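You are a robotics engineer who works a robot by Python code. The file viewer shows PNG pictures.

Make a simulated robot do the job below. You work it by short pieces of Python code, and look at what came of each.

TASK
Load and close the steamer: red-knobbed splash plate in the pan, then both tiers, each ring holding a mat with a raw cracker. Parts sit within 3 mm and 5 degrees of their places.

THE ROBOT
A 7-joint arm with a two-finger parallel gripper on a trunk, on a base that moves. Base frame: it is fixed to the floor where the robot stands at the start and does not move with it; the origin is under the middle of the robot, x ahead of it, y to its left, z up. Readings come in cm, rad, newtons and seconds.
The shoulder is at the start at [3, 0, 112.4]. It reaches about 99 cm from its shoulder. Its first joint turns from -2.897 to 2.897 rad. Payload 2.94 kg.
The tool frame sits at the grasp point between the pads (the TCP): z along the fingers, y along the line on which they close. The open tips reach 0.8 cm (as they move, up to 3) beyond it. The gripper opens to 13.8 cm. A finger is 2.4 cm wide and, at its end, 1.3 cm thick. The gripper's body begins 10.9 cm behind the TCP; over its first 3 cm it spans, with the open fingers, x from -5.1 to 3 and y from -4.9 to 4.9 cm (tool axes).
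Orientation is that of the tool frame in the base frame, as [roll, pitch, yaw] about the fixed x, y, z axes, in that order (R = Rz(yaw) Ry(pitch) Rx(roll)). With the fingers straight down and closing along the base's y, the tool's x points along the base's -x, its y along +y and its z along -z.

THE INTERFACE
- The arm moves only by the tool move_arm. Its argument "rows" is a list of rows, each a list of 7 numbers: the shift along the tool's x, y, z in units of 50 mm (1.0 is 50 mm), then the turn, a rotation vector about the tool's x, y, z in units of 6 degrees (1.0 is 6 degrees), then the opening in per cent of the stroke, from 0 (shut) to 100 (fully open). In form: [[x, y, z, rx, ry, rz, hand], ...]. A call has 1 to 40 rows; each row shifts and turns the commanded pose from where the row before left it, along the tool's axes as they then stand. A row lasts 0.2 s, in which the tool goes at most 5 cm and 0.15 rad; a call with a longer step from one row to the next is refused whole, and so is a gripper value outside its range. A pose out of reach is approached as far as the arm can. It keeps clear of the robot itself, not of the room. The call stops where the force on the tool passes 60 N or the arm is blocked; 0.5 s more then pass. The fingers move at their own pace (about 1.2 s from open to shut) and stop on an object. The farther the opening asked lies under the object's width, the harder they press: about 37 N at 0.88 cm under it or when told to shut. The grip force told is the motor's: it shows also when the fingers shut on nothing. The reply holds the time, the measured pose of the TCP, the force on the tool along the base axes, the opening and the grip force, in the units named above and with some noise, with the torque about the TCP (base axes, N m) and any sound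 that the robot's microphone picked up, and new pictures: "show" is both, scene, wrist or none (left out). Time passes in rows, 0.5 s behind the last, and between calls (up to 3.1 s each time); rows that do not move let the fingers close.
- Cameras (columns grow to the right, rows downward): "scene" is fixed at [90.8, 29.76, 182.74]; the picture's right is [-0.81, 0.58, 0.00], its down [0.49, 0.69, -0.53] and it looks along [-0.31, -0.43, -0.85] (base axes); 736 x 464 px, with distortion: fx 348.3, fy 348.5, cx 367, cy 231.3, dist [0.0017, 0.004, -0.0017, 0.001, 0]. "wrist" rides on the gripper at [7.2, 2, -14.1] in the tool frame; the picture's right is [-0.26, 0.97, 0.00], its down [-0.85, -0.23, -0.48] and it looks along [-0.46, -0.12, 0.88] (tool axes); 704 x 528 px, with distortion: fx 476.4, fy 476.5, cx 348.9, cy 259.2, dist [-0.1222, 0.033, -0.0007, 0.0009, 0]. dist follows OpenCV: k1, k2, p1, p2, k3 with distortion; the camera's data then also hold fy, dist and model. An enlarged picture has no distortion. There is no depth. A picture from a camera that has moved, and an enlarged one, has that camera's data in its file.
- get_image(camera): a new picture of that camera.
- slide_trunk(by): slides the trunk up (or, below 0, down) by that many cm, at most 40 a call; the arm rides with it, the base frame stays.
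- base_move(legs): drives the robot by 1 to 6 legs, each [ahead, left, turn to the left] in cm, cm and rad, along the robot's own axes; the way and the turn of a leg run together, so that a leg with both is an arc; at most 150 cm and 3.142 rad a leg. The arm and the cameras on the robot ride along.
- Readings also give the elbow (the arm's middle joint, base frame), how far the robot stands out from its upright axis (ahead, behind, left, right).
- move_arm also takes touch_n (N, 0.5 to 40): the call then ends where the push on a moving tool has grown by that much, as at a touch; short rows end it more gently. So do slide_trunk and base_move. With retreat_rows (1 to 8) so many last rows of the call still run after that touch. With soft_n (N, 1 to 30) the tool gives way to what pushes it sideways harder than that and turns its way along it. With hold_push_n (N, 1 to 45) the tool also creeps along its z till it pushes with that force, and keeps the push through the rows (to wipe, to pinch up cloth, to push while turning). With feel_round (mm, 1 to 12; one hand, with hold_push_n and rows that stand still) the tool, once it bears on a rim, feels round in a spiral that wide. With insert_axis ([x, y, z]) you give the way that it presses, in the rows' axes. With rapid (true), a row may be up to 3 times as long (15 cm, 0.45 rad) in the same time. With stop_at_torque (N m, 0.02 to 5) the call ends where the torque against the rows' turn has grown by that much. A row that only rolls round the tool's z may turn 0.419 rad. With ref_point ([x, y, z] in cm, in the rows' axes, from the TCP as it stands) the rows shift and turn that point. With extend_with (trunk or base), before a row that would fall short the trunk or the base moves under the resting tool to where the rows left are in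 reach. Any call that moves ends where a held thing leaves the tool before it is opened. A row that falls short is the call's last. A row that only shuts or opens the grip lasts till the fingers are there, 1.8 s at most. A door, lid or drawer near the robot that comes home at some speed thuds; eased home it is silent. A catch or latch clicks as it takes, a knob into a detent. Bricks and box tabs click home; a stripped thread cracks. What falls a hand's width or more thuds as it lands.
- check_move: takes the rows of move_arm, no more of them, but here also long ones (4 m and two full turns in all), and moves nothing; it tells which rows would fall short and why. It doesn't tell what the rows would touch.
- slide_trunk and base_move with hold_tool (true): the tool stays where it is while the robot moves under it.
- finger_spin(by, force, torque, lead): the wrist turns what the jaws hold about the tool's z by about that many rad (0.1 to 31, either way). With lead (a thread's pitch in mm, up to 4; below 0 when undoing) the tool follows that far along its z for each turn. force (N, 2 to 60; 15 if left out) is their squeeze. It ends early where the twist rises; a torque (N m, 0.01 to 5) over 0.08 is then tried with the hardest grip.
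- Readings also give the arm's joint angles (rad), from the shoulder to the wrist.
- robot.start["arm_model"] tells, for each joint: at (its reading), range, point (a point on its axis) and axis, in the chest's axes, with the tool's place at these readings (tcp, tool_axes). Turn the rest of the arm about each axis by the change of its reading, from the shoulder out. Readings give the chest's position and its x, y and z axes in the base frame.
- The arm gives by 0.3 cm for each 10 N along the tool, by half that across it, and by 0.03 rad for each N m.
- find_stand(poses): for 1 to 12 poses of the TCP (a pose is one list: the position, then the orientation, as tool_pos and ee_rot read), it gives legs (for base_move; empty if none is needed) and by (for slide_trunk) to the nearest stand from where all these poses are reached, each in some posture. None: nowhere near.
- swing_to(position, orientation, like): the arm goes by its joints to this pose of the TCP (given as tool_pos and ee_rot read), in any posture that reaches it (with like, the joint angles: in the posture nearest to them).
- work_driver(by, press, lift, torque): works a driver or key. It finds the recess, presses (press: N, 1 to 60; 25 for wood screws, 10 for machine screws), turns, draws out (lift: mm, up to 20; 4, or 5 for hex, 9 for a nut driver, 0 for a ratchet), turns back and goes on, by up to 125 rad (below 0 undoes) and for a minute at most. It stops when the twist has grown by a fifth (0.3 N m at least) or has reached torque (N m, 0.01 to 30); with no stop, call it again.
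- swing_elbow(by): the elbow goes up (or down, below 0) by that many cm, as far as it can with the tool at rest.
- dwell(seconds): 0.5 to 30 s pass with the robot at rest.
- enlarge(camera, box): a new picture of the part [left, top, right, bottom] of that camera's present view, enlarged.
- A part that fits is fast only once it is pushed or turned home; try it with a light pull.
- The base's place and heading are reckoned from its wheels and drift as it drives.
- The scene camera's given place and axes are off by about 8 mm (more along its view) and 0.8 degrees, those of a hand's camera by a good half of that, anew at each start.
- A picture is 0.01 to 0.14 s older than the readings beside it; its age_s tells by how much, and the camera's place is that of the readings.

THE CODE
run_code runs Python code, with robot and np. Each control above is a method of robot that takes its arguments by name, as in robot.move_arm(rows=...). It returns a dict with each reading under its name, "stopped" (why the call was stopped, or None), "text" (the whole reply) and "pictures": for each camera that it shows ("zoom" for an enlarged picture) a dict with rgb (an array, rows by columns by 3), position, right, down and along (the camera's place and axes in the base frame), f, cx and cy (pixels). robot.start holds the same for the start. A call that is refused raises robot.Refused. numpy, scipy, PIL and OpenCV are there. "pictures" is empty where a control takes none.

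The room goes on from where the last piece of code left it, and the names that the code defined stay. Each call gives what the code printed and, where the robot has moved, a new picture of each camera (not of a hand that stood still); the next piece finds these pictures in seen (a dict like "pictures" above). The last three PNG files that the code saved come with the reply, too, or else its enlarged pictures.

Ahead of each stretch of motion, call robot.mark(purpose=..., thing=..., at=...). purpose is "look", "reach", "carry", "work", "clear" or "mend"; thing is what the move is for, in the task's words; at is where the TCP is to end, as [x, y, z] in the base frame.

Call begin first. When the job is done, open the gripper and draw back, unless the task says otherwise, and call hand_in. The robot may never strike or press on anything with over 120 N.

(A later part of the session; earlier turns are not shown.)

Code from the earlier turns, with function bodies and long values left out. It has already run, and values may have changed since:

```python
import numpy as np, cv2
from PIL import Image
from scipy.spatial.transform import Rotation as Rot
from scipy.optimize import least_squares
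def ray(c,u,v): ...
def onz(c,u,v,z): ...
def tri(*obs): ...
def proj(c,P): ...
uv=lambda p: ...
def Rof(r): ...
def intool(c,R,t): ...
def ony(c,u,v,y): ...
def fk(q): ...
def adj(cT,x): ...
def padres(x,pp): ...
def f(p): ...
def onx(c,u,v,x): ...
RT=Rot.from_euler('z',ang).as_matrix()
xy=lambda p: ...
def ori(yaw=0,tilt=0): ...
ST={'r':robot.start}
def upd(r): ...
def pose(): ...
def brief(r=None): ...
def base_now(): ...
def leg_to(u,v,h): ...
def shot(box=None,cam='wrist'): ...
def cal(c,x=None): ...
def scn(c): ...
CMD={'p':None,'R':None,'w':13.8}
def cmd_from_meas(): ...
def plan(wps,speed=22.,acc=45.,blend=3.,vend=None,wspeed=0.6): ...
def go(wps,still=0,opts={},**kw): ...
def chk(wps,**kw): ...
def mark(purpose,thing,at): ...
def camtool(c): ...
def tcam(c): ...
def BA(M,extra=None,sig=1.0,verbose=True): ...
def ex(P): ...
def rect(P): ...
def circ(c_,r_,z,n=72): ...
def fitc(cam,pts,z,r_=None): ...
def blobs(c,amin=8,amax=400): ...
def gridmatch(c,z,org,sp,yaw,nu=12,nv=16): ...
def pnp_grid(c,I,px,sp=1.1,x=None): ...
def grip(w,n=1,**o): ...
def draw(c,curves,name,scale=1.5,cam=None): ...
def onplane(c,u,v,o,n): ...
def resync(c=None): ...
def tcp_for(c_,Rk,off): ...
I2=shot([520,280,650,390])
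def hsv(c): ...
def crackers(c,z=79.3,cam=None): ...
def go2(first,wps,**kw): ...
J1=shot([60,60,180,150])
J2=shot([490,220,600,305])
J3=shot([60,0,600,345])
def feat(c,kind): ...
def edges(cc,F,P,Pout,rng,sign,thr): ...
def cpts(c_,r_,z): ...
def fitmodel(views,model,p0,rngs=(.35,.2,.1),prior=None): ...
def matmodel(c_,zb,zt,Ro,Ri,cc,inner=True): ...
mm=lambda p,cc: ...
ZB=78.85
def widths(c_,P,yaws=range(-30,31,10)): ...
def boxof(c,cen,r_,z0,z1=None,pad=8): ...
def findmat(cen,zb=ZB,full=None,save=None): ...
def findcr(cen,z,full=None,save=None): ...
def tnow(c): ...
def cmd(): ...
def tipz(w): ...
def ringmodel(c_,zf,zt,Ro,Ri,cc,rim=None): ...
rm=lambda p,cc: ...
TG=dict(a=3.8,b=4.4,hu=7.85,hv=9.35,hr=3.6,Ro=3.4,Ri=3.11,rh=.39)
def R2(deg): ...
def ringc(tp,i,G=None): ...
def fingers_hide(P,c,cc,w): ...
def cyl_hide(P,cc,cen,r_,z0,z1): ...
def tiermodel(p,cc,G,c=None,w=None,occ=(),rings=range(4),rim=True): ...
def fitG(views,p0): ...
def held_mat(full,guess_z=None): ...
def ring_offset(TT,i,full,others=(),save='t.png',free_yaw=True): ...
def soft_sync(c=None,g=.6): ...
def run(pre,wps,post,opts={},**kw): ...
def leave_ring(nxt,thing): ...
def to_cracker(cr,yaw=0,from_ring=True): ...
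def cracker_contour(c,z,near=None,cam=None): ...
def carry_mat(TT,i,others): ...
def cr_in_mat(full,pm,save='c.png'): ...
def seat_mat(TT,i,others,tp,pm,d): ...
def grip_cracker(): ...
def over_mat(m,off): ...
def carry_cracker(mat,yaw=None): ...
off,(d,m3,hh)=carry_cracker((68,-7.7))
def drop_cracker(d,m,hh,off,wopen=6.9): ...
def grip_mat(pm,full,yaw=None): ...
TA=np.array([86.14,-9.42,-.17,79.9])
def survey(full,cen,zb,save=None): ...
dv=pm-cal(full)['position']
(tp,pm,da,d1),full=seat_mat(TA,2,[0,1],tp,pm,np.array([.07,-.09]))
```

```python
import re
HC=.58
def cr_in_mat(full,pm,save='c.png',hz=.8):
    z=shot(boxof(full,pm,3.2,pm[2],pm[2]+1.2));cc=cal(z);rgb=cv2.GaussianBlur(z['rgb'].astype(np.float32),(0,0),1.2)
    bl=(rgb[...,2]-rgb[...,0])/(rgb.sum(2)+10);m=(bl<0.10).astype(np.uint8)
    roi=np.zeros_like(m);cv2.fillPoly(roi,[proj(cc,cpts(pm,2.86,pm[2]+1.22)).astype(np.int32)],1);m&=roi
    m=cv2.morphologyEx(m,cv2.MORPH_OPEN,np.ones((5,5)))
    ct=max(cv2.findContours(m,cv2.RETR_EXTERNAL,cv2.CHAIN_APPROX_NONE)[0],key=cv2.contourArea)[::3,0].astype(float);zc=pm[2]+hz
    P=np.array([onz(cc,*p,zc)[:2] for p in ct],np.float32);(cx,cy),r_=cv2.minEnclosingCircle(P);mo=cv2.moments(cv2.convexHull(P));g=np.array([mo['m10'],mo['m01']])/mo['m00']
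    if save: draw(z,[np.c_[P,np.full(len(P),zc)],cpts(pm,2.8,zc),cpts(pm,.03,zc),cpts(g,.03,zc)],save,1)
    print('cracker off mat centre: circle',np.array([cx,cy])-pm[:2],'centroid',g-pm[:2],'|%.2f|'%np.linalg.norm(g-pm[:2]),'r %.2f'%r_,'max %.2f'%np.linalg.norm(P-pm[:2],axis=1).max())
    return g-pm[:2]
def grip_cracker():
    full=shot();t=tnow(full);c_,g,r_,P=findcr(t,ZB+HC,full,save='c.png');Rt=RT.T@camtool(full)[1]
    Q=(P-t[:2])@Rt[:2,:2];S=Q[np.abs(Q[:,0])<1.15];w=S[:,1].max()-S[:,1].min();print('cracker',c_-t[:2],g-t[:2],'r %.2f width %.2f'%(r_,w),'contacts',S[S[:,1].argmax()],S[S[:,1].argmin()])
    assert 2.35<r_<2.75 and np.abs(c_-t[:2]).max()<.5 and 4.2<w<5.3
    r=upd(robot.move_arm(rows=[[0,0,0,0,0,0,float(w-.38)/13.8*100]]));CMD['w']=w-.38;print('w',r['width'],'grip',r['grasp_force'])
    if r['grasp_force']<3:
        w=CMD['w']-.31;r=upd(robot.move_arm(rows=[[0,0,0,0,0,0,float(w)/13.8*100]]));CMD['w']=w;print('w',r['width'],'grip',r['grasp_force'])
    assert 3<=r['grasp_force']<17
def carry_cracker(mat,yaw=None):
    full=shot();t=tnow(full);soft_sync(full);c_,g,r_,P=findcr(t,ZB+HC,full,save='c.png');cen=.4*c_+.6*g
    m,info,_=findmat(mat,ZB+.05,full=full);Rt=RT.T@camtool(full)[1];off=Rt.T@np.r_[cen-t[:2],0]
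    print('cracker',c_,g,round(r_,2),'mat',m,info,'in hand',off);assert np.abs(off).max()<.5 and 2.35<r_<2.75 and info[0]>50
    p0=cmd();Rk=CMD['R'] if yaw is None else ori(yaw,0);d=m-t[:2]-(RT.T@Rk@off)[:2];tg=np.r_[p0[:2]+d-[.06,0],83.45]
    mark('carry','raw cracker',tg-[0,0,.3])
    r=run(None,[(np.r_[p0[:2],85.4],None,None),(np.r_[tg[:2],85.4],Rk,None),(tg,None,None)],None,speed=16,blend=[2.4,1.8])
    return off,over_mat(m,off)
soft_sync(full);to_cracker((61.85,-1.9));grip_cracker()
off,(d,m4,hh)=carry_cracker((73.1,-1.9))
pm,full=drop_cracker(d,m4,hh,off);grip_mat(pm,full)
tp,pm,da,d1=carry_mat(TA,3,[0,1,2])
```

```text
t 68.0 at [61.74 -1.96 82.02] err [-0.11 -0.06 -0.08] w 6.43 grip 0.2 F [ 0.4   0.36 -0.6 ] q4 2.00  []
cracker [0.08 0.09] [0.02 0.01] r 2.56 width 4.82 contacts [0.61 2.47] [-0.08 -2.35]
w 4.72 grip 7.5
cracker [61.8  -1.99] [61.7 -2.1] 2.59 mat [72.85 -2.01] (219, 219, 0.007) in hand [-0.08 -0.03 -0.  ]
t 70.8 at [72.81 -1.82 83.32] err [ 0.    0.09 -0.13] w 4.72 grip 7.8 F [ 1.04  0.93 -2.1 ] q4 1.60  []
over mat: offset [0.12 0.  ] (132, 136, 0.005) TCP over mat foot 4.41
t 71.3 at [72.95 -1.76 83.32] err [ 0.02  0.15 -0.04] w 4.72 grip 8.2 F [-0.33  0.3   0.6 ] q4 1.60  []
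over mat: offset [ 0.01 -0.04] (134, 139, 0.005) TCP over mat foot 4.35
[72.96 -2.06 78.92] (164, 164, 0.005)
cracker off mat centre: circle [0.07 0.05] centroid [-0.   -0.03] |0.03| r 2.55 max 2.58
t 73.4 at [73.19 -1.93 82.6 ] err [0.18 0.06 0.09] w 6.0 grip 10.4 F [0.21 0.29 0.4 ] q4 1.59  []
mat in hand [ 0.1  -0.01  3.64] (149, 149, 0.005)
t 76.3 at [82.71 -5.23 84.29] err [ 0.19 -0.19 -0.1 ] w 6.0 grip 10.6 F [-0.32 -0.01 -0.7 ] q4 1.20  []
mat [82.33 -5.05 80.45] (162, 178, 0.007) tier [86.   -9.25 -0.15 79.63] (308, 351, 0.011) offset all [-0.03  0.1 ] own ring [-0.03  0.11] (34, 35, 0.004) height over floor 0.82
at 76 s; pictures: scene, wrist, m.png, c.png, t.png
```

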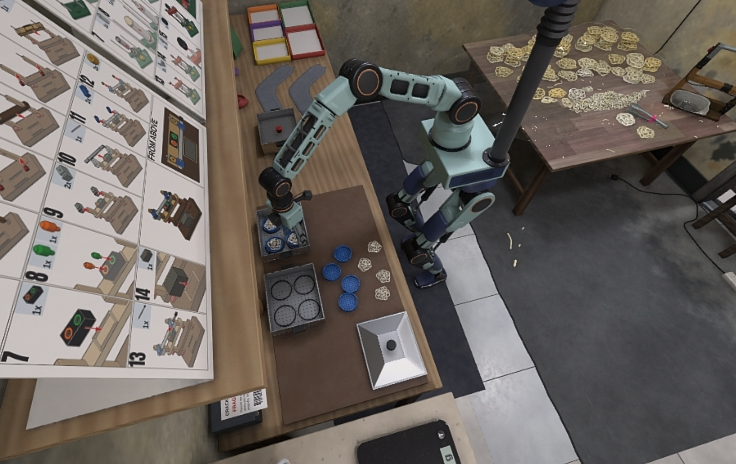

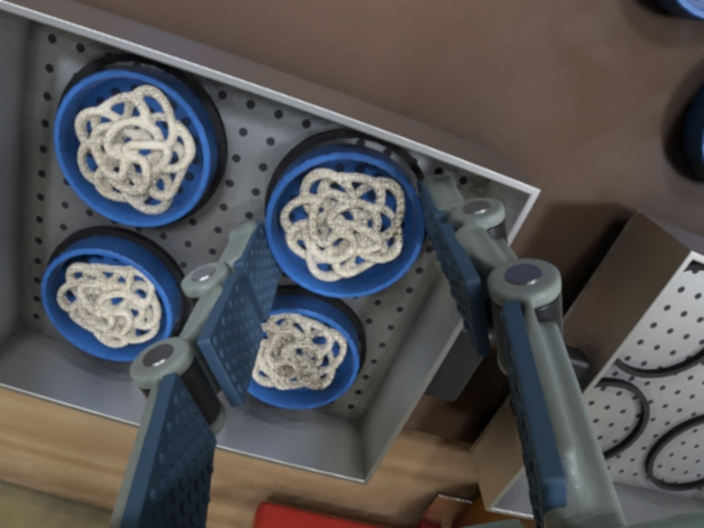

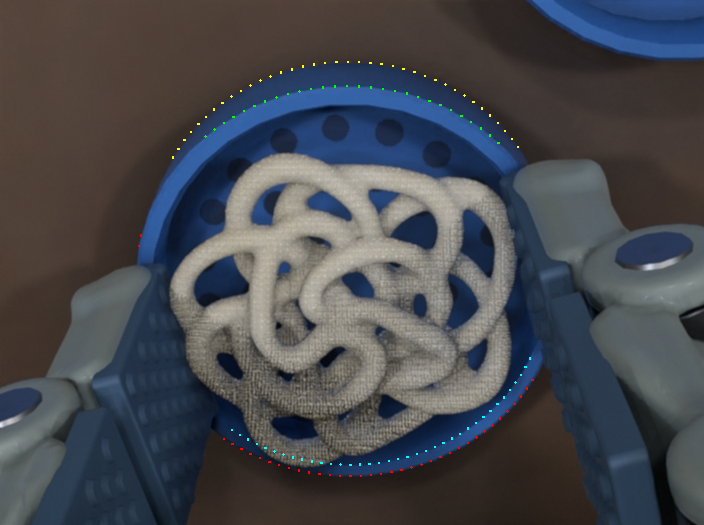

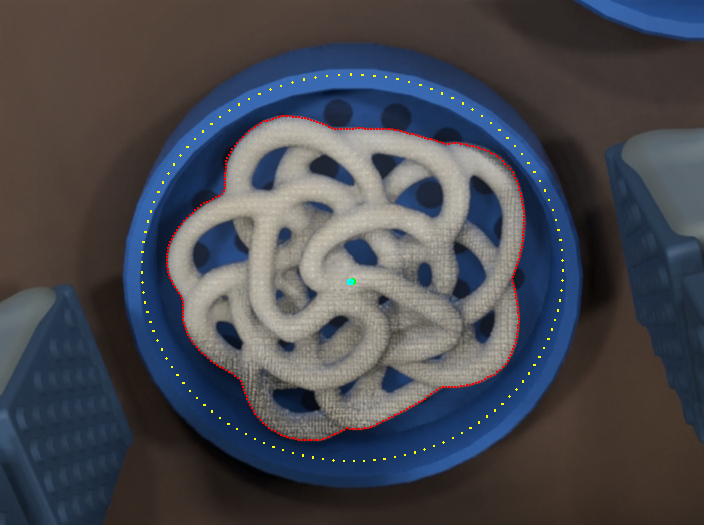

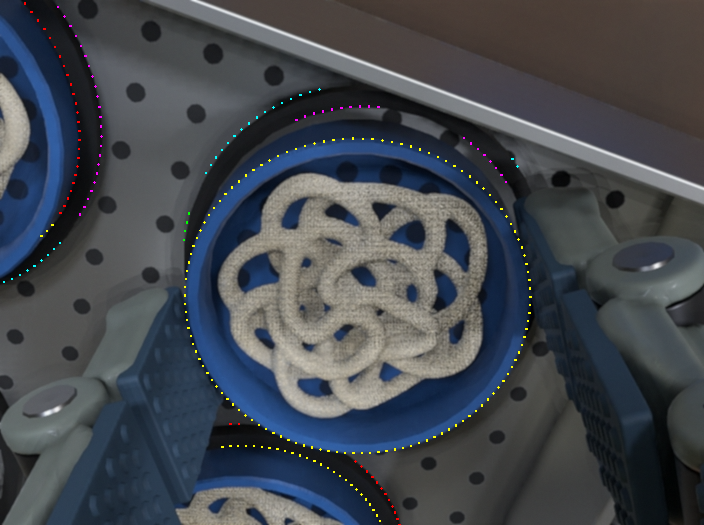

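```python
(tp,pm,da,d1),full=seat_mat(TA,3,[0,1,2],tp,pm,np.array([-.07,.11]))
for i in (0,2): survey(full,ringc(tp,i),tp[3]+.12,None)
T1=shot([490,150,600,235]);T2=shot([310,440,420,525]);T3=shot([560,180,704,300]);TF=full;tpF=tp.copy()
Image.fromarray(T1['rgb']).save('t1.png');Image.fromarray(T2['rgb']).save('t2.png');Image.fromarray(T3['rgb']).save('t3.png')
```

```text
t 77.5 at [82.61 -5.04 83.68] err [ 0.15 -0.08  0.04] w 6.0 grip 10.8 F [ 0.77 -0.35 -0.8 ] q4 1.20 stopped in row 2: the force on the tool changed by as much a []
mat [82.32 -5.04 79.95] (158, 176, 0.008) tier [86.06 -9.4  -0.19 79.8 ] (307, 343, 0.01) offset all [ 0.05 -0.06] own ring [ 0.05 -0.04] (19, 19, 0.004) height over floor 0.16
mat [ 89.79 -13.78  79.95] (131, 131, 0.008) view slope [ 0.84 -0.36]
cracker off mat centre: circle [ 0.09 -0.03] centroid [0.08 0.02] |0.09| r 2.50 max 2.59
mat [ 82.38 -13.61  79.92] (143, 163, 0.007) view slope [ 0.42 -0.35]
cracker off mat centre: circle [0.01 0.07] centroid [ 0.09 -0.05] |0.10| r 2.59 max 2.63
at 77 s; pictures: scene, wrist, t1.png, t2.png, t3.png
```

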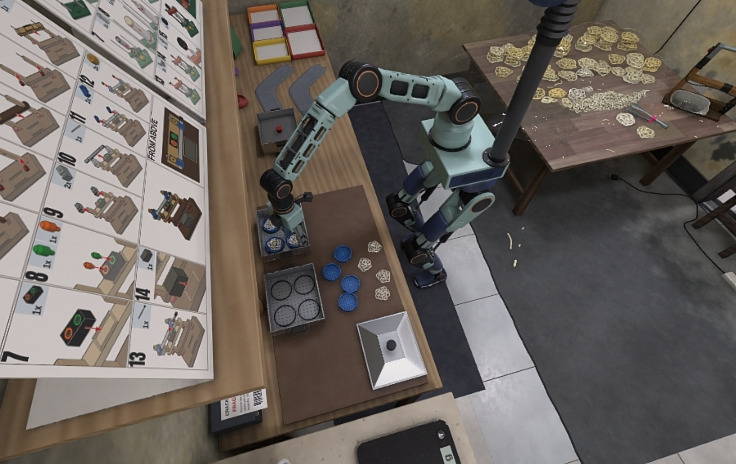

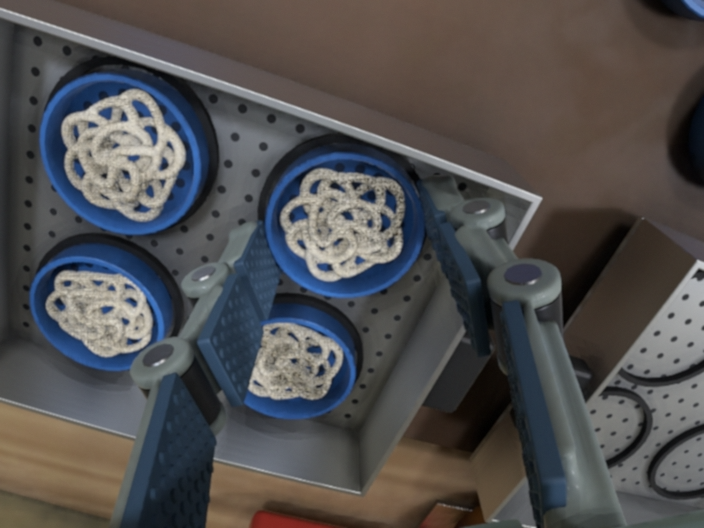

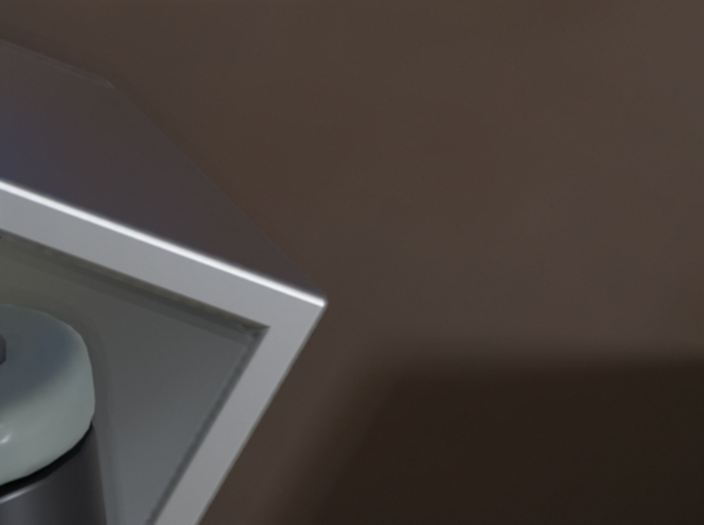

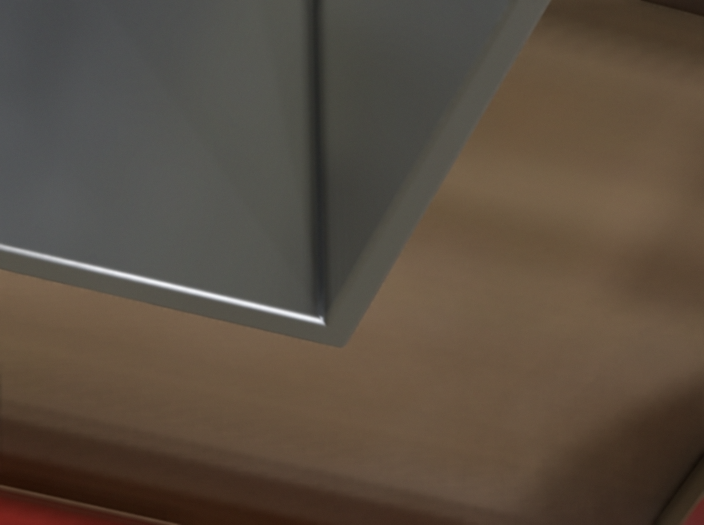

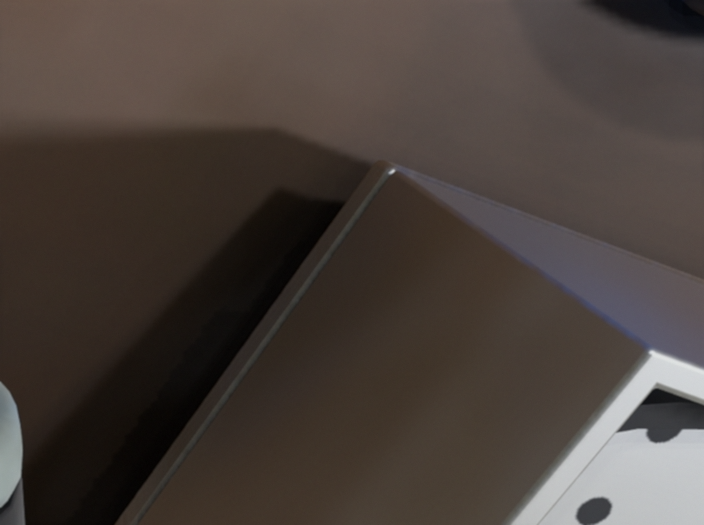

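```python
t1,t2,t3=cal(T1),cal(T2),cal(T3);Rz=R2(tpF[2])
loc=lambda P:(P-[tpF[0],tpF[1],tpF[3]])@Rz
for h in (3.6,3.7,3.8,3.9):
    z=tpF[3]+h;print(h,loc(onz(t1,328,302,z)),loc(onz(t1,271,326,z)),loc(onz(t2,343,347,z)),loc(onz(t2,324,324,z)))
P=onz(t1,328,302,tpF[3]+3.75);print('wall bottom',loc(ony(t1,112,80,P[1])),loc(onx(t1,112,80,P[0])))
P=onz(t3,651,349,tpF[3]+3.75);print('B corner',P,ony(t3,391,171,P[1]),ony(t3,384,159,P[1]))
j1,j2,j3,i2=cal(J1),cal(J2),cal(J3),cal(I2)
for z in (83.4,83.6,83.8):
    A_,B_=onz(j1,137,219,z),onz(j2,375,322,z);print(z,A_,B_,(A_+B_)/2,B_-A_,'inner',onz(j1,177,239,z)-A_,onz(j2,344,309,z)-B_)
    e=onz(j3,540,2,z)-onz(j3,39,156,z);e2=onz(j3,626,376,z)-onz(j3,623,3,z);print('   yaw',np.degrees(np.arctan2(-e[0],e[1])),np.degrees(np.arctan2(e2[1],e2[0])))
```

```text
3.6 [-7.97  9.54  3.6 ] [-7.75  9.32  3.6 ] [8.11 9.55 3.6 ] [7.89 9.3  3.6 ]
3.7 [-7.99  9.48  3.7 ] [-7.77  9.27  3.7 ] [7.97 9.49 3.7 ] [7.75 9.24 3.7 ]
3.8 [-8.01  9.43  3.8 ] [-7.79  9.22  3.8 ] [7.84 9.44 3.8 ] [7.62 9.19 3.8 ]
3.9 [-8.03  9.37  3.9 ] [-7.81  9.16  3.9 ] [7.7  9.38 3.9 ] [7.48 9.14 3.9 ]
wall bottom [-8.03  9.45 -0.09] [-8.    9.54 -0.3 ]
B corner [78.11  6.61 83.55] [78.13  6.61 79.88] [78.08  6.61 79.7 ]
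83.4 [ 72.99 -70.15  83.4 ] [ 89.49 -50.88  83.4 ] [ 81.24 -60.52  83.4 ] [16.49 19.27  0.  ] inner [0.22 0.2  0.  ] [-0.26 -0.28  0.  ]
   yaw -0.8877348890309104 -0.4410087323348906
83.6 [ 72.96 -70.03  83.6 ] [ 89.29 -50.96  83.6 ] [ 81.12 -60.49  83.6 ] [16.33 19.07  0.  ] inner [0.22 0.2  0.  ] [-0.26 -0.28  0.  ]
   yaw -0.8877348890309166 -0.4410087323349218
83.8 [ 72.93 -69.91  83.8 ] [ 89.09 -51.03  83.8 ] [ 81.01 -60.47  83.8 ] [16.16 18.88  0.  ] inner [0.22 0.19 0.  ] [-0.25 -0.28  0.  ]
   yaw -0.8877348890308744 -0.44100873233489934
at 77 s; pictures: none, as the robot has not moved
```

```python
TG.update(hu=8.0,hv=9.5,hr=3.7)
TA=np.array([86.11,-9.42,-.17,79.85])
def to_wall(TT):
    p0=cmd();tg=np.r_[TT[:2]+R2(TT[2])[:2,:2]@[-7.875,0],83.75];Rk=ori(90+TT[2],0)
    wps=[(np.r_[p0[:2],88.2],None,6.4),(np.r_[tg[:2],88.6],Rk,1.7),(tg,None,None)]
    mark('reach','tier',tg);return run(6.4,wps,None,blend=[1.0,1.0],vend=7,speed=16,wspeed=.7)
soft_sync(TF,1);r=to_wall(TA)
U0=shot()
def tierfit(full,TT,w,loaded=True):
    occ=[(ringc(TT,j),3.12,TT[3],TT[3]+1.3) for j in range(4)]
    def mod(p,cc):
        out=tiermodel(p,cc,TG,full,w,occ);return out
    return fitmodel([(full,cal(full))],mod,TT,rngs=(.35,.2,.12),prior=lambda q:np.array([(q[2]-TT[2])*.03,(q[3]-TT[3])*.1]))
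tp,info=tierfit(U0,TA,1.7);print(tp,info,tnow(U0),tnow(U0)[:2]-tp[:2])
```

```text
t 81.3 at [78.26 -9.3  83.75] err [0.02 0.09 0.  ] w 1.66 grip 0.0 F [ 0.09  0.89 -0.7 ] q4 1.47  []
[86.02 -9.41 -0.11 79.78] (220, 241, 0.01) [78.09 -9.34 83.72] [-7.93  0.07]
at 81 s; pictures: scene, wrist
```

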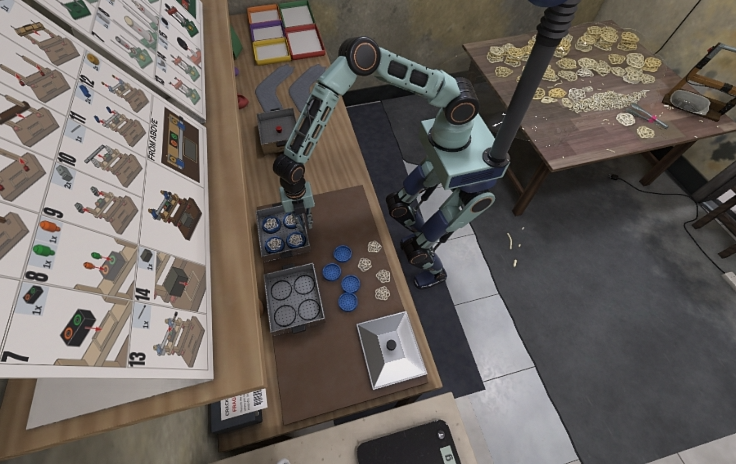

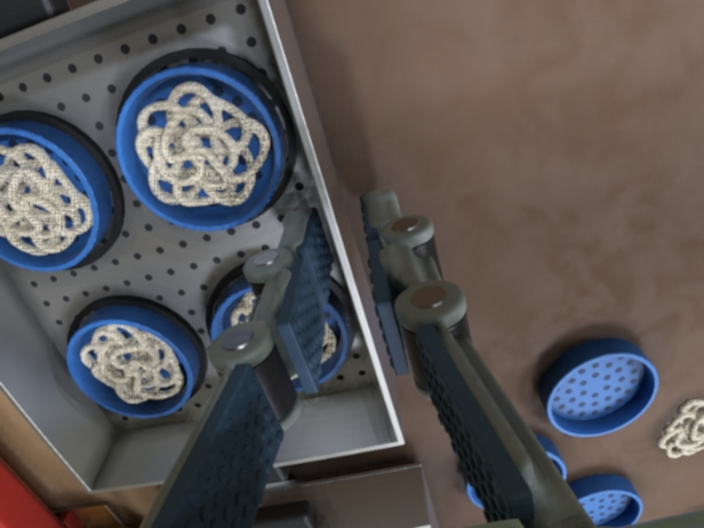

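```python
for i in (1,2): survey(U0,ringc(tp,i),tp[3]+.12,None)
r=grip(0)
U1=shot();tp1,info=tierfit(U1,TA,.3);print(tp1,info,tnow(U1))
soft_sync(U1);p0=cmd();PAN=np.array([81.05,-60.47,-.6,83.8])
mark('carry','tier',(PAN[0]-7.875,PAN[1],88))
r=run(None,[(p0+[0,0,7.5],None,None),((74.5,-46,91.2),None,None)],None,blend=4,speed=14,acc=20)
brief(r);U2=shot()
```

```text
mat [89.68 -5.1  79.94] (147, 150, 0.007) view slope [0.78 0.67]
cracker off mat centre: circle [0.03 0.05] centroid [-0.02 -0.01] |0.02| r 2.53 max 2.56
mat [ 82.4  -13.58  79.8 ] (130, 156, 0.007) view slope [0.36 0.18]
cracker off mat centre: circle [-0.02  0.11] centroid [ 0.04 -0.02] |0.05| r 2.60 max 2.63
t 82.0 uvz [78.27 -9.31 83.72] roll,tilt,yaw [ 0.09  0.29 89.88] w 0.27 grip 34.2 F [0.6  0.12 0.  ] T [ 0.02 -0.02 -0.01] stop None
    ['mean force: [0.21, -0.09, 0.16]', 'joint angles: [0.169, 0.972, 0.607, 1.47, -0.637, 0.902, -0.934]', "joints allow a turn about the tool's z of: [4.887, -2.269]"]
[85.98 -9.41 -0.12 79.77] (249, 276, 0.009) [78.1  -9.35 83.69]
t 86.3 at [ 74.6  -46.04  90.95] err [ 0.1  -0.04 -0.25] w 0.27 grip 34.5 F [ 0.77 -0.35 -3.8 ] q4 1.44  []
t 86.3 uvz [ 74.6  -46.04  90.95] roll,tilt,yaw [ 0.15  0.29 89.88] w 0.27 grip 34.5 F [ 0.77 -0.35 -3.8 ] T [0.02 0.25 0.01] stop None
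    ['joint angles: [0.841, 0.86, 0.646, 1.443, -0.557, 1.03, -1.641]', "joints allow a turn about the tool's z of: [5.585, -1.571]"]
at 86 s; pictures: scene, wrist, 240_zoom.png, 241_zoom.png, 242_zoom.png
```

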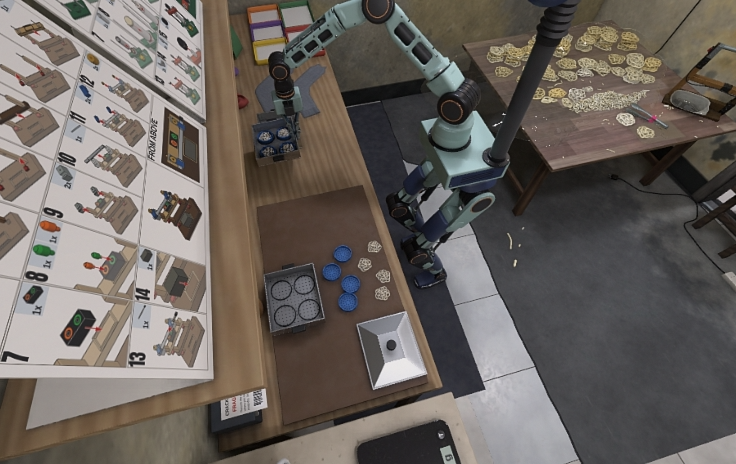

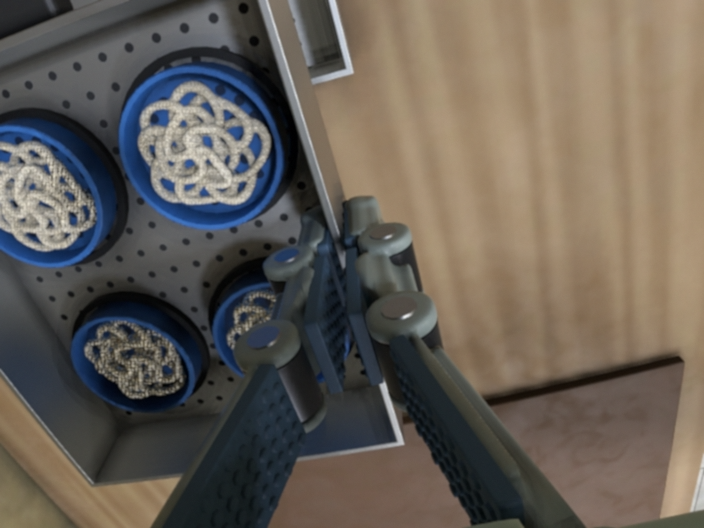

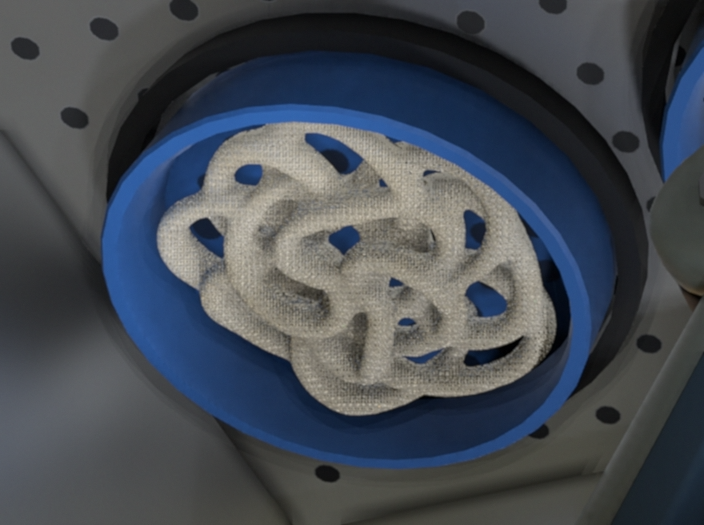

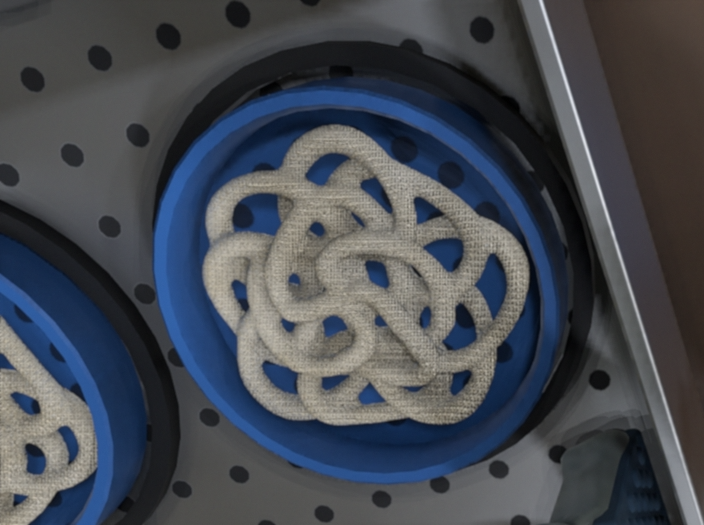

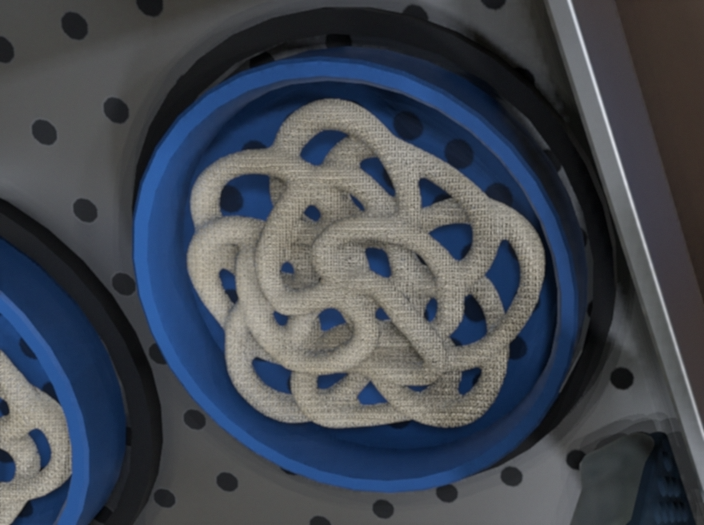

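```python
def held_tier(ref,tpr,cur):
    """pose of the held tier in the tool frame, from floor holes tracked between a picture on the board and this one"""
    cr=cal(ref);bl=blobs(ref,4,200);P=np.array([onz(cr,*p,tpr[3]) for p in bl]);L=(P-[tpr[0],tpr[1],tpr[3]])@R2(tpr[2])
    ok=(np.abs(L[:,0])<7.4)&(np.abs(L[:,1])<8.9)&~fingers_hide(P,ref,cr,.3)
    for j in range(4): ok&=~cyl_hide(P,cr,ringc(tpr,j),3.55,tpr[3],tpr[3]+1.3)
    L=L[ok];b0=bl[ok]
    g0,g1=[cv2.cvtColor(c_['rgb'],cv2.COLOR_RGB2GRAY) for c_ in (ref,cur)];b1=blobs(cur,4,200)
    t,R=camtool(ref);Rt=RT.T@R;R0_=Rt.T@R2(tpr[2]);o0=Rt.T@(np.array([tpr[0],tpr[1],tpr[3]])-uv(t));cT=tcam(cur);q=np.zeros(6)
    grip_=np.array([0,0,1.5]);X=lambda q,L:Rot.from_rotvec(q[3:]).apply(L@R0_.T+o0-grip_)+grip_+q[:3]
    for thr in (6,4,2.5):
        pr=proj(cT,X(q,L));D=np.linalg.norm(pr[:,None]-b1[None],axis=2);k=D.argmin(1);m=D.min(1)<thr
        s=least_squares(lambda q:np.r_[(proj(cT,X(q,L[m]))-b1[k[m]]).ravel(),q[:3]/.1],q,loss='soft_l1',f_scale=.3);q=s.x
    print('holes',m.sum(),'of',len(L),'rms %.2f'%np.std(s.fun),'shift',q[:3],'turn',np.degrees(q[3:]))
    return X(q,np.zeros((1,3)))[0],Rot.from_rotvec(q[3:]).as_matrix()@R0_
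TO,TR=held_tier(U1,tp1,U2);t,R=camtool(U2);print(TO,'tier now',uv(t+R@TO),np.degrees(Rot.from_matrix(RT.T@R@TR).as_rotvec()))
V1=shot([280,0,400,100]);V2=shot([240,95,325,175],'scene')
```

```text
holes 39 of 39 rms 0.22 shift [-0.   -0.02 -0.01] turn [-1.54  0.04  0.06]
[ 0.07 -7.84  4.13] tier now [ 82.26 -46.12  86.93] [ 0.08  1.72 -0.31]
at 86 s; pictures: 248_zoom.png, 249_zoom.png
```

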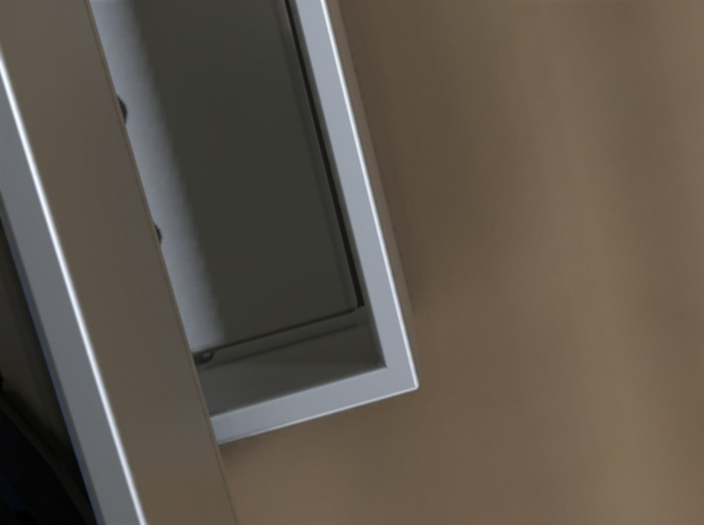

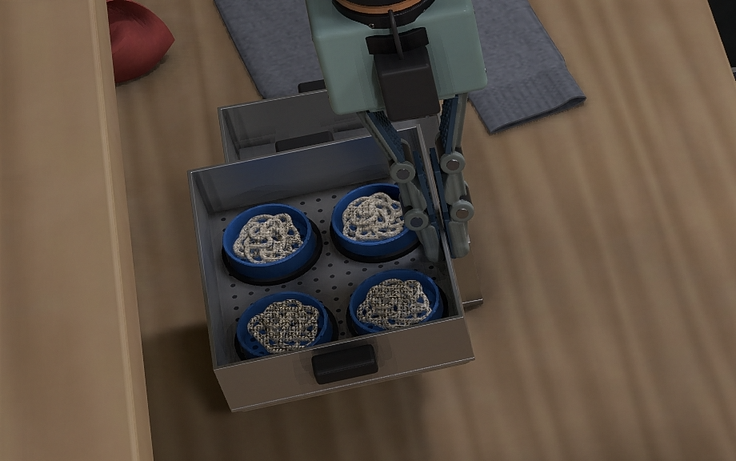

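```python
v1=cal(V1);cn=onz(v1,418,388,83.8);e=cn-onz(v1,327,3,83.8);print(cn,'centre',cn[:2]-R2(-.6)[:2,:2]@[-8,9.5],'yaw',np.degrees(np.arctan2(-e[0],e[1])))
PAN=np.array([81.05,-60.45,-.6,83.8])
def tier_target(PAN,zf): 
    Rk=RT@R2(PAN[2])@TR.T;return tcp_for((PAN[0],PAN[1],zf),Rk,TO),Rk
tg,Rk=tier_target(PAN,85.3);print(tg);soft_sync(U2,1)
r=run(None,[(tg+[0,0,1.6],Rk,None),(tg,None,None)],None,blend=1.4,speed=12,acc=20,vend=4)
U3=shot();V3=shot([250,0,360,100]);V4=shot([350,390,460,480]);V5=shot([240,85,325,160],'scene')
```

```text
[ 72.74 -50.89  83.8 ] centre [ 80.64 -60.47] yaw -0.9434297664676361
[ 73.1  -60.33  89.21]
t 88.8 at [ 73.18 -60.33  89.49] err [0.07 0.   0.28] w 0.27 grip 34.9 F [ 0.02  0.22 -3.1 ] q4 1.15  []
at 89 s; pictures: scene, wrist, 252_zoom.png, 253_zoom.png, 254_zoom.png
```

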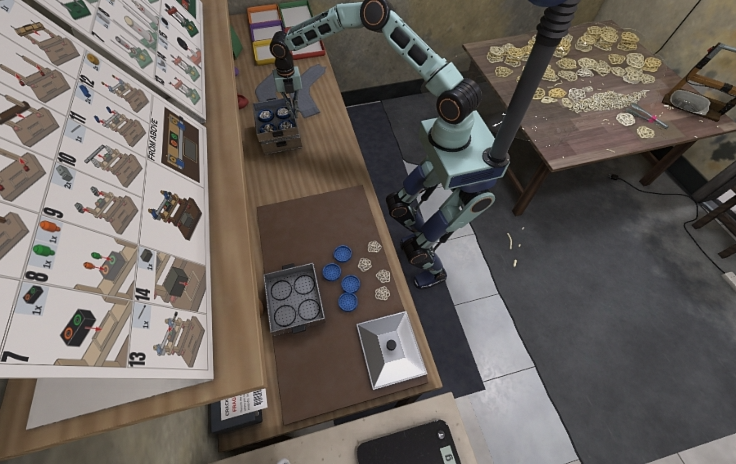

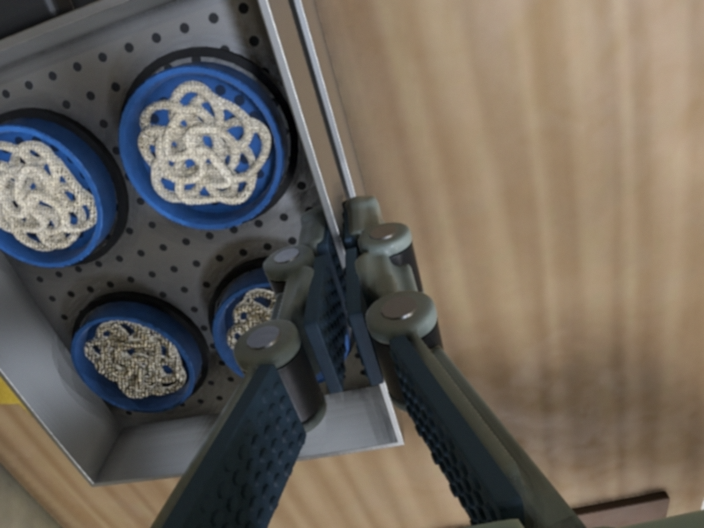

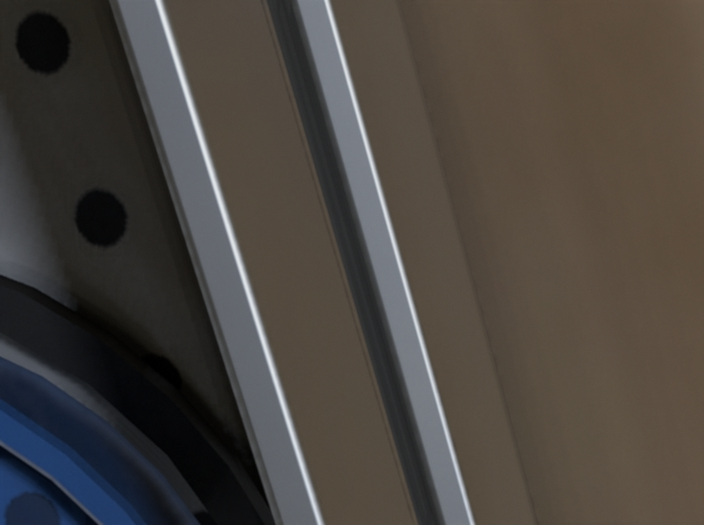

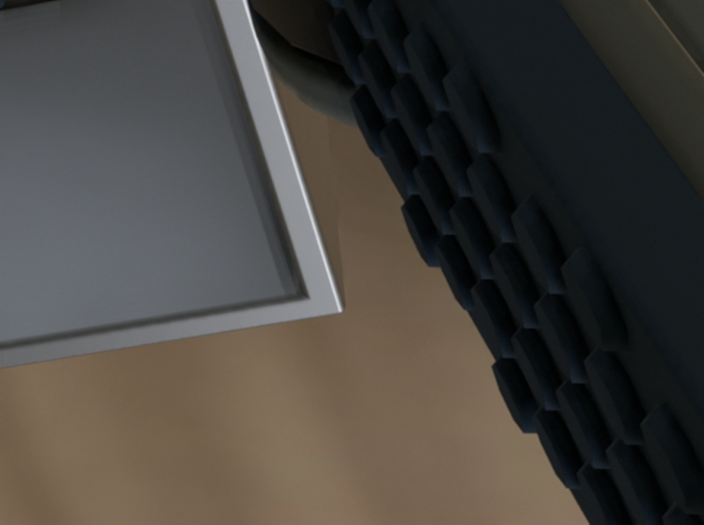

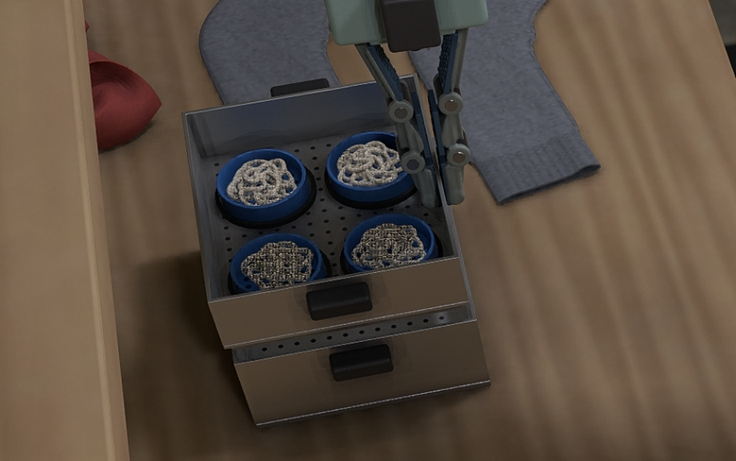

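```python
def tier_now(c):
    t,R=camtool(c);return uv(t+R@TO),RT.T@R@TR
TO,TR=held_tier(U1,tp1,U3);tc,tR=tier_now(V3);print(tc,np.degrees(Rot.from_matrix(tR).as_rotvec()),'reading',uv(pose()[0]+pose()[1]@TO))
v3,v4=cal(V3),cal(V4);L_=lambda P:(P-tc)@tR
print('tier edge',[L_(onz(v3,*p,tc[2]+3.7)) for p in [(164,0),(326,524)]],L_(onz(v4,343,313,tc[2]+3.7)))
print('pan edge',[L_(onz(v3,*p,83.8)) for p in [(330,0),(474,524)]],[L_(onz(cal(U3),*p,83.8)) for p in [(301,2),(355,194)]])
S5=scn(V5);PW=np.array([tc+tR@x for x in [(-8,9.5,3.7),(8,9.5,3.7),(8,-9.5,3.7),(-8,9.5,-.3),(8,9.5,-.3)]])
dl=np.array([(462,258),(208,303),(181,112),(469,303),(222,349)])-proj(S5,PW);print(dl)
S5['cx']+=dl[[0,1,3,4],0].mean();S5['cy']+=dl[[0,1,3,4],1].mean()
for z in (83.7,83.8,83.9): print(z,L_(onz(S5,477,321,z)),L_(onz(S5,233,366,z)))
Image.fromarray(V5['rgb']).crop((190,240,510,440)).resize((1280,800),Image.LANCZOS).save('s.png')
```

```text
holes 39 of 39 rms 0.23 shift [ 0.   -0.03  0.  ] turn [-1.55  0.04  0.03]
[ 81.06 -60.45  85.49] [ 0.    0.09 -0.33] reading [ 81.11 -60.4   85.53]
tier edge [array([-8.01, -8.12,  3.69]), array([-8.01, -5.37,  3.69])] [-7.98  9.54  3.69]
pan edge [array([-8.29, -8.09, -1.7 ]), array([-8.27, -4.29, -1.7 ])] [array([-8.28, -7.99, -1.7 ]), array([-8.27, -0.17, -1.7 ])]
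[[ 3.78 20.79]
 [ 4.57 20.94]
 [ 3.08 21.77]
 [ 0.2  17.24]
 [ 1.52 18.76]]
83.7 [-8.14  9.36 -1.8 ] [ 7.75  9.48 -1.77]
83.8 [-8.14  9.47 -1.7 ] [ 7.74  9.6  -1.67]
83.9 [-8.14  9.58 -1.6 ] [ 7.72  9.71 -1.57]
at 89 s; pictures: s.png
```

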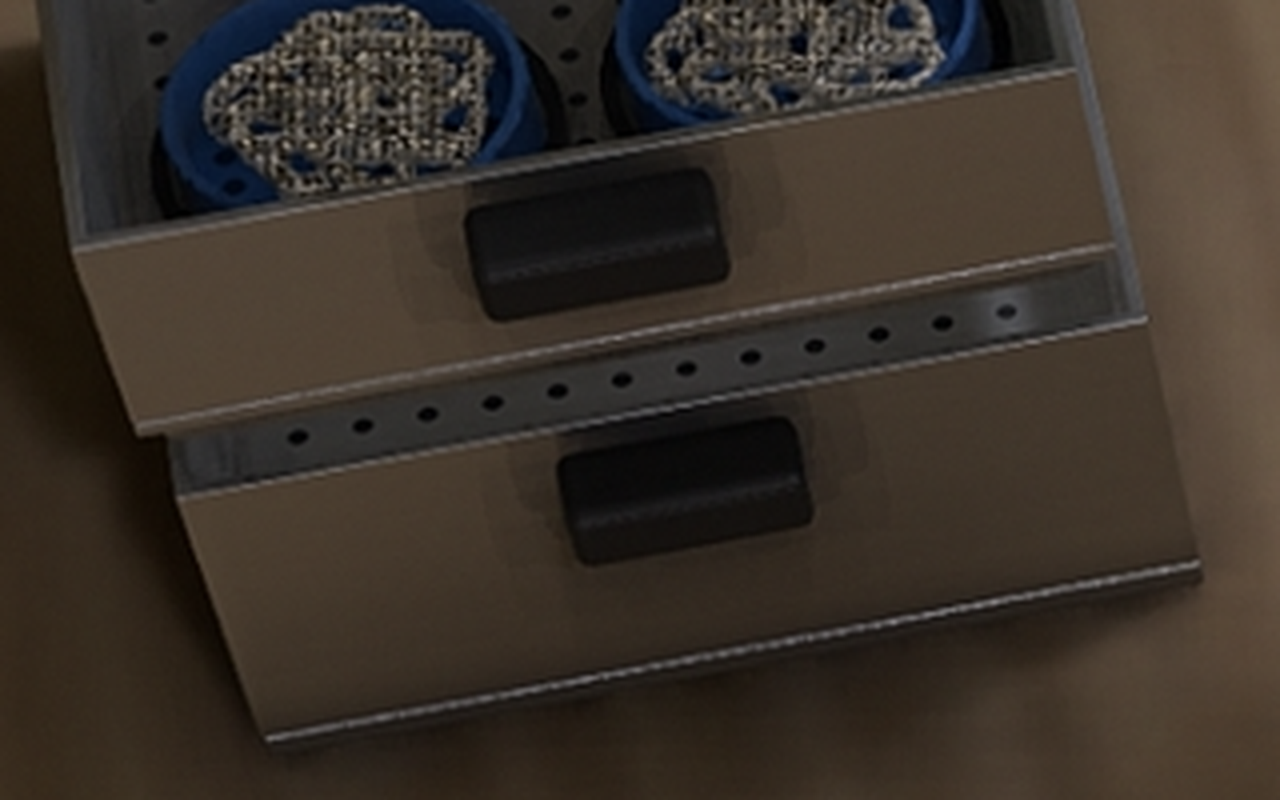

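```python
p0=cmd();Rk=R2(-.12)@CMD['R']
r=run(None,[(p0+[-.25,0.02,-.3],Rk,None),(p0+[-.25,0.02,-1.9],None,None)],None,speed=2,blend=.1,opts=dict(touch_n=5));brief(r)
U4=shot();TO,TR=held_tier(U1,tp1,U4);tc,tR=tier_now(U4);print(tc,np.degrees(Rot.from_matrix(tR).as_rotvec()),'reading',uv(pose()[0]+pose()[1]@TO))
V6=shot([250,0,360,100]);V7=shot([245,95,315,160],'scene')
```

```text
t 90.4 at [ 73.06 -60.25  88.11] err [0.21 0.06 0.8 ] w 0.27 grip 33.7 F [-2.47  0.03 -0.8 ] q4 1.18 stopped in row 5: the force on the tool changed by as much a []
t 90.4 uvz [ 73.06 -60.25  88.11] roll,tilt,yaw [-2.1   0.23 89.82] w 0.27 grip 33.7 F [-2.47  0.03 -0.8 ] T [-0.04  0.03  0.06] stop stopped in row 5: the force on the tool changed by as much as was asked; the commanded pose now lies on the row's line, as far along as the tool got
    ['joint angles: [0.991, 1.037, 0.632, 1.182, -0.59, 1.072, -1.906]', "joints allow a turn about the tool's z of: [5.585, -1.222]", "stopped in row 5: the force on the tool changed by as much as was asked; the commanded pose now lies on the row's line, as far along as the tool got"]
holes 39 of 39 rms 0.20 shift [ 0.   -0.01 -0.  ] turn [-0.66 -0.    0.03]
[ 80.84 -60.36  84.38] [-0.04 -1.45 -0.36] reading [ 81.07 -60.33  84.39]
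at 90 s; pictures: scene, wrist, 258_zoom.png, 259_zoom.png
```

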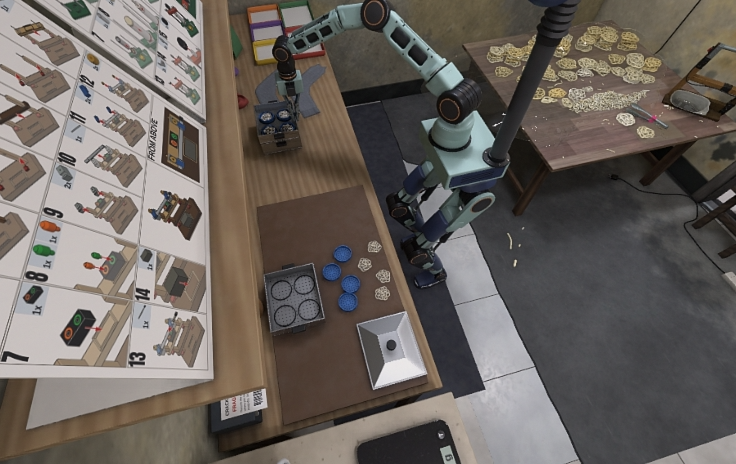

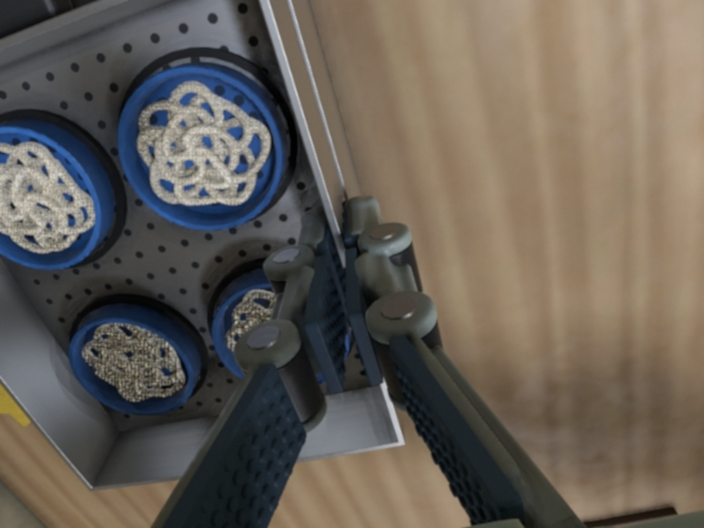

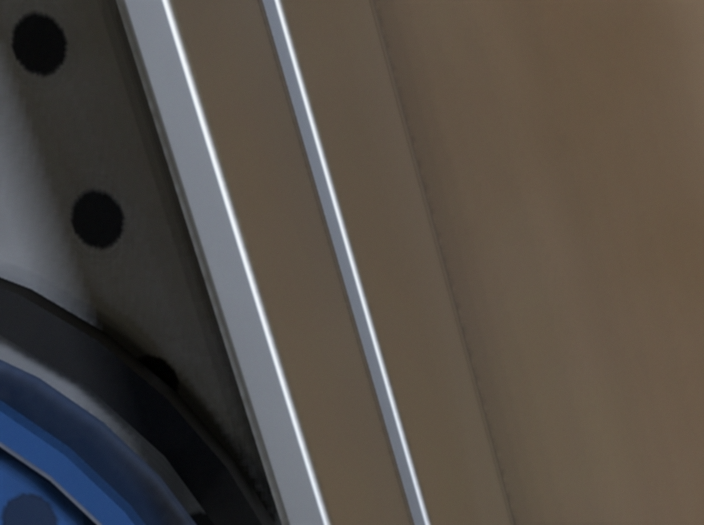

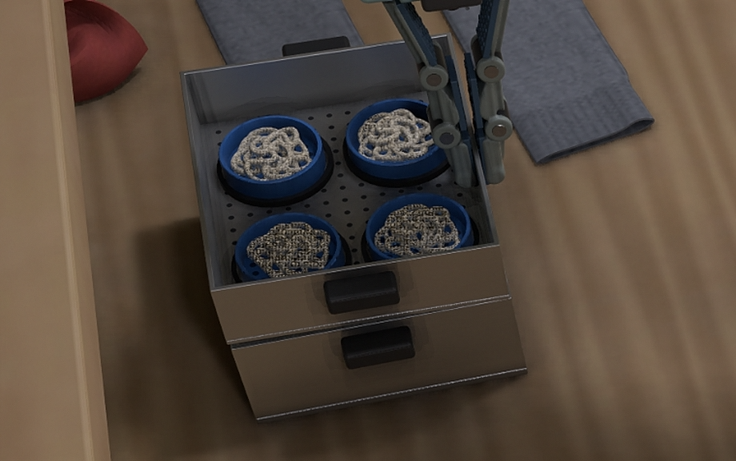

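```python
def pivot(p,R,about,rv_table):
    dR=Rot.from_rotvec(xy(np.radians(rv_table))).as_matrix();a_=xy(about);return uv(a_+dR@(p-a_)),dR@R
p_,Rk=pivot(CMD['p'],CMD['R'],cmd()+[0,0,-4.3],[0,1.6,0])
r=run(None,[(p_+[-.13,0,-.08],Rk,None)],None,speed=2,wspeed=.1,opts=dict(touch_n=6));brief(r)
U5=shot();TO,TR=held_tier(U1,tp1,U5);tc,tR=tier_now(U5);print(tc,np.degrees(Rot.from_matrix(tR).as_rotvec()),'reading',uv(pose()[0]+pose()[1]@TO))
V6=shot([250,0,360,100]);V7=shot([245,95,315,160],'scene')
```

```text
t 91.1 at [ 73.04 -60.27  88.05] err [-0.01 -0.02  0.02] w 0.27 grip 34.4 F [-1.01 -0.17 -1.9 ] q4 1.14  []
t 91.1 uvz [ 73.04 -60.27  88.05] roll,tilt,yaw [-0.26  0.29 89.71] w 0.27 grip 34.4 F [-1.01 -0.17 -1.9 ] T [-0.07  0.04 -0.01] stop None
    ['joint angles: [0.969, 1.054, 0.623, 1.136, -0.59, 1.121, -1.909]', "joints allow a turn about the tool's z of: [5.585, -1.222]"]
holes 39 of 39 rms 0.17 shift [ 0.   -0.01 -0.  ] turn [-0.52  0.08  0.03]
[ 80.72 -60.39  84.05] [ 0.08  0.17 -0.43] reading [ 80.92 -60.36  84.09]
at 91 s; pictures: scene, wrist, 263_zoom.png, 264_zoom.png
```

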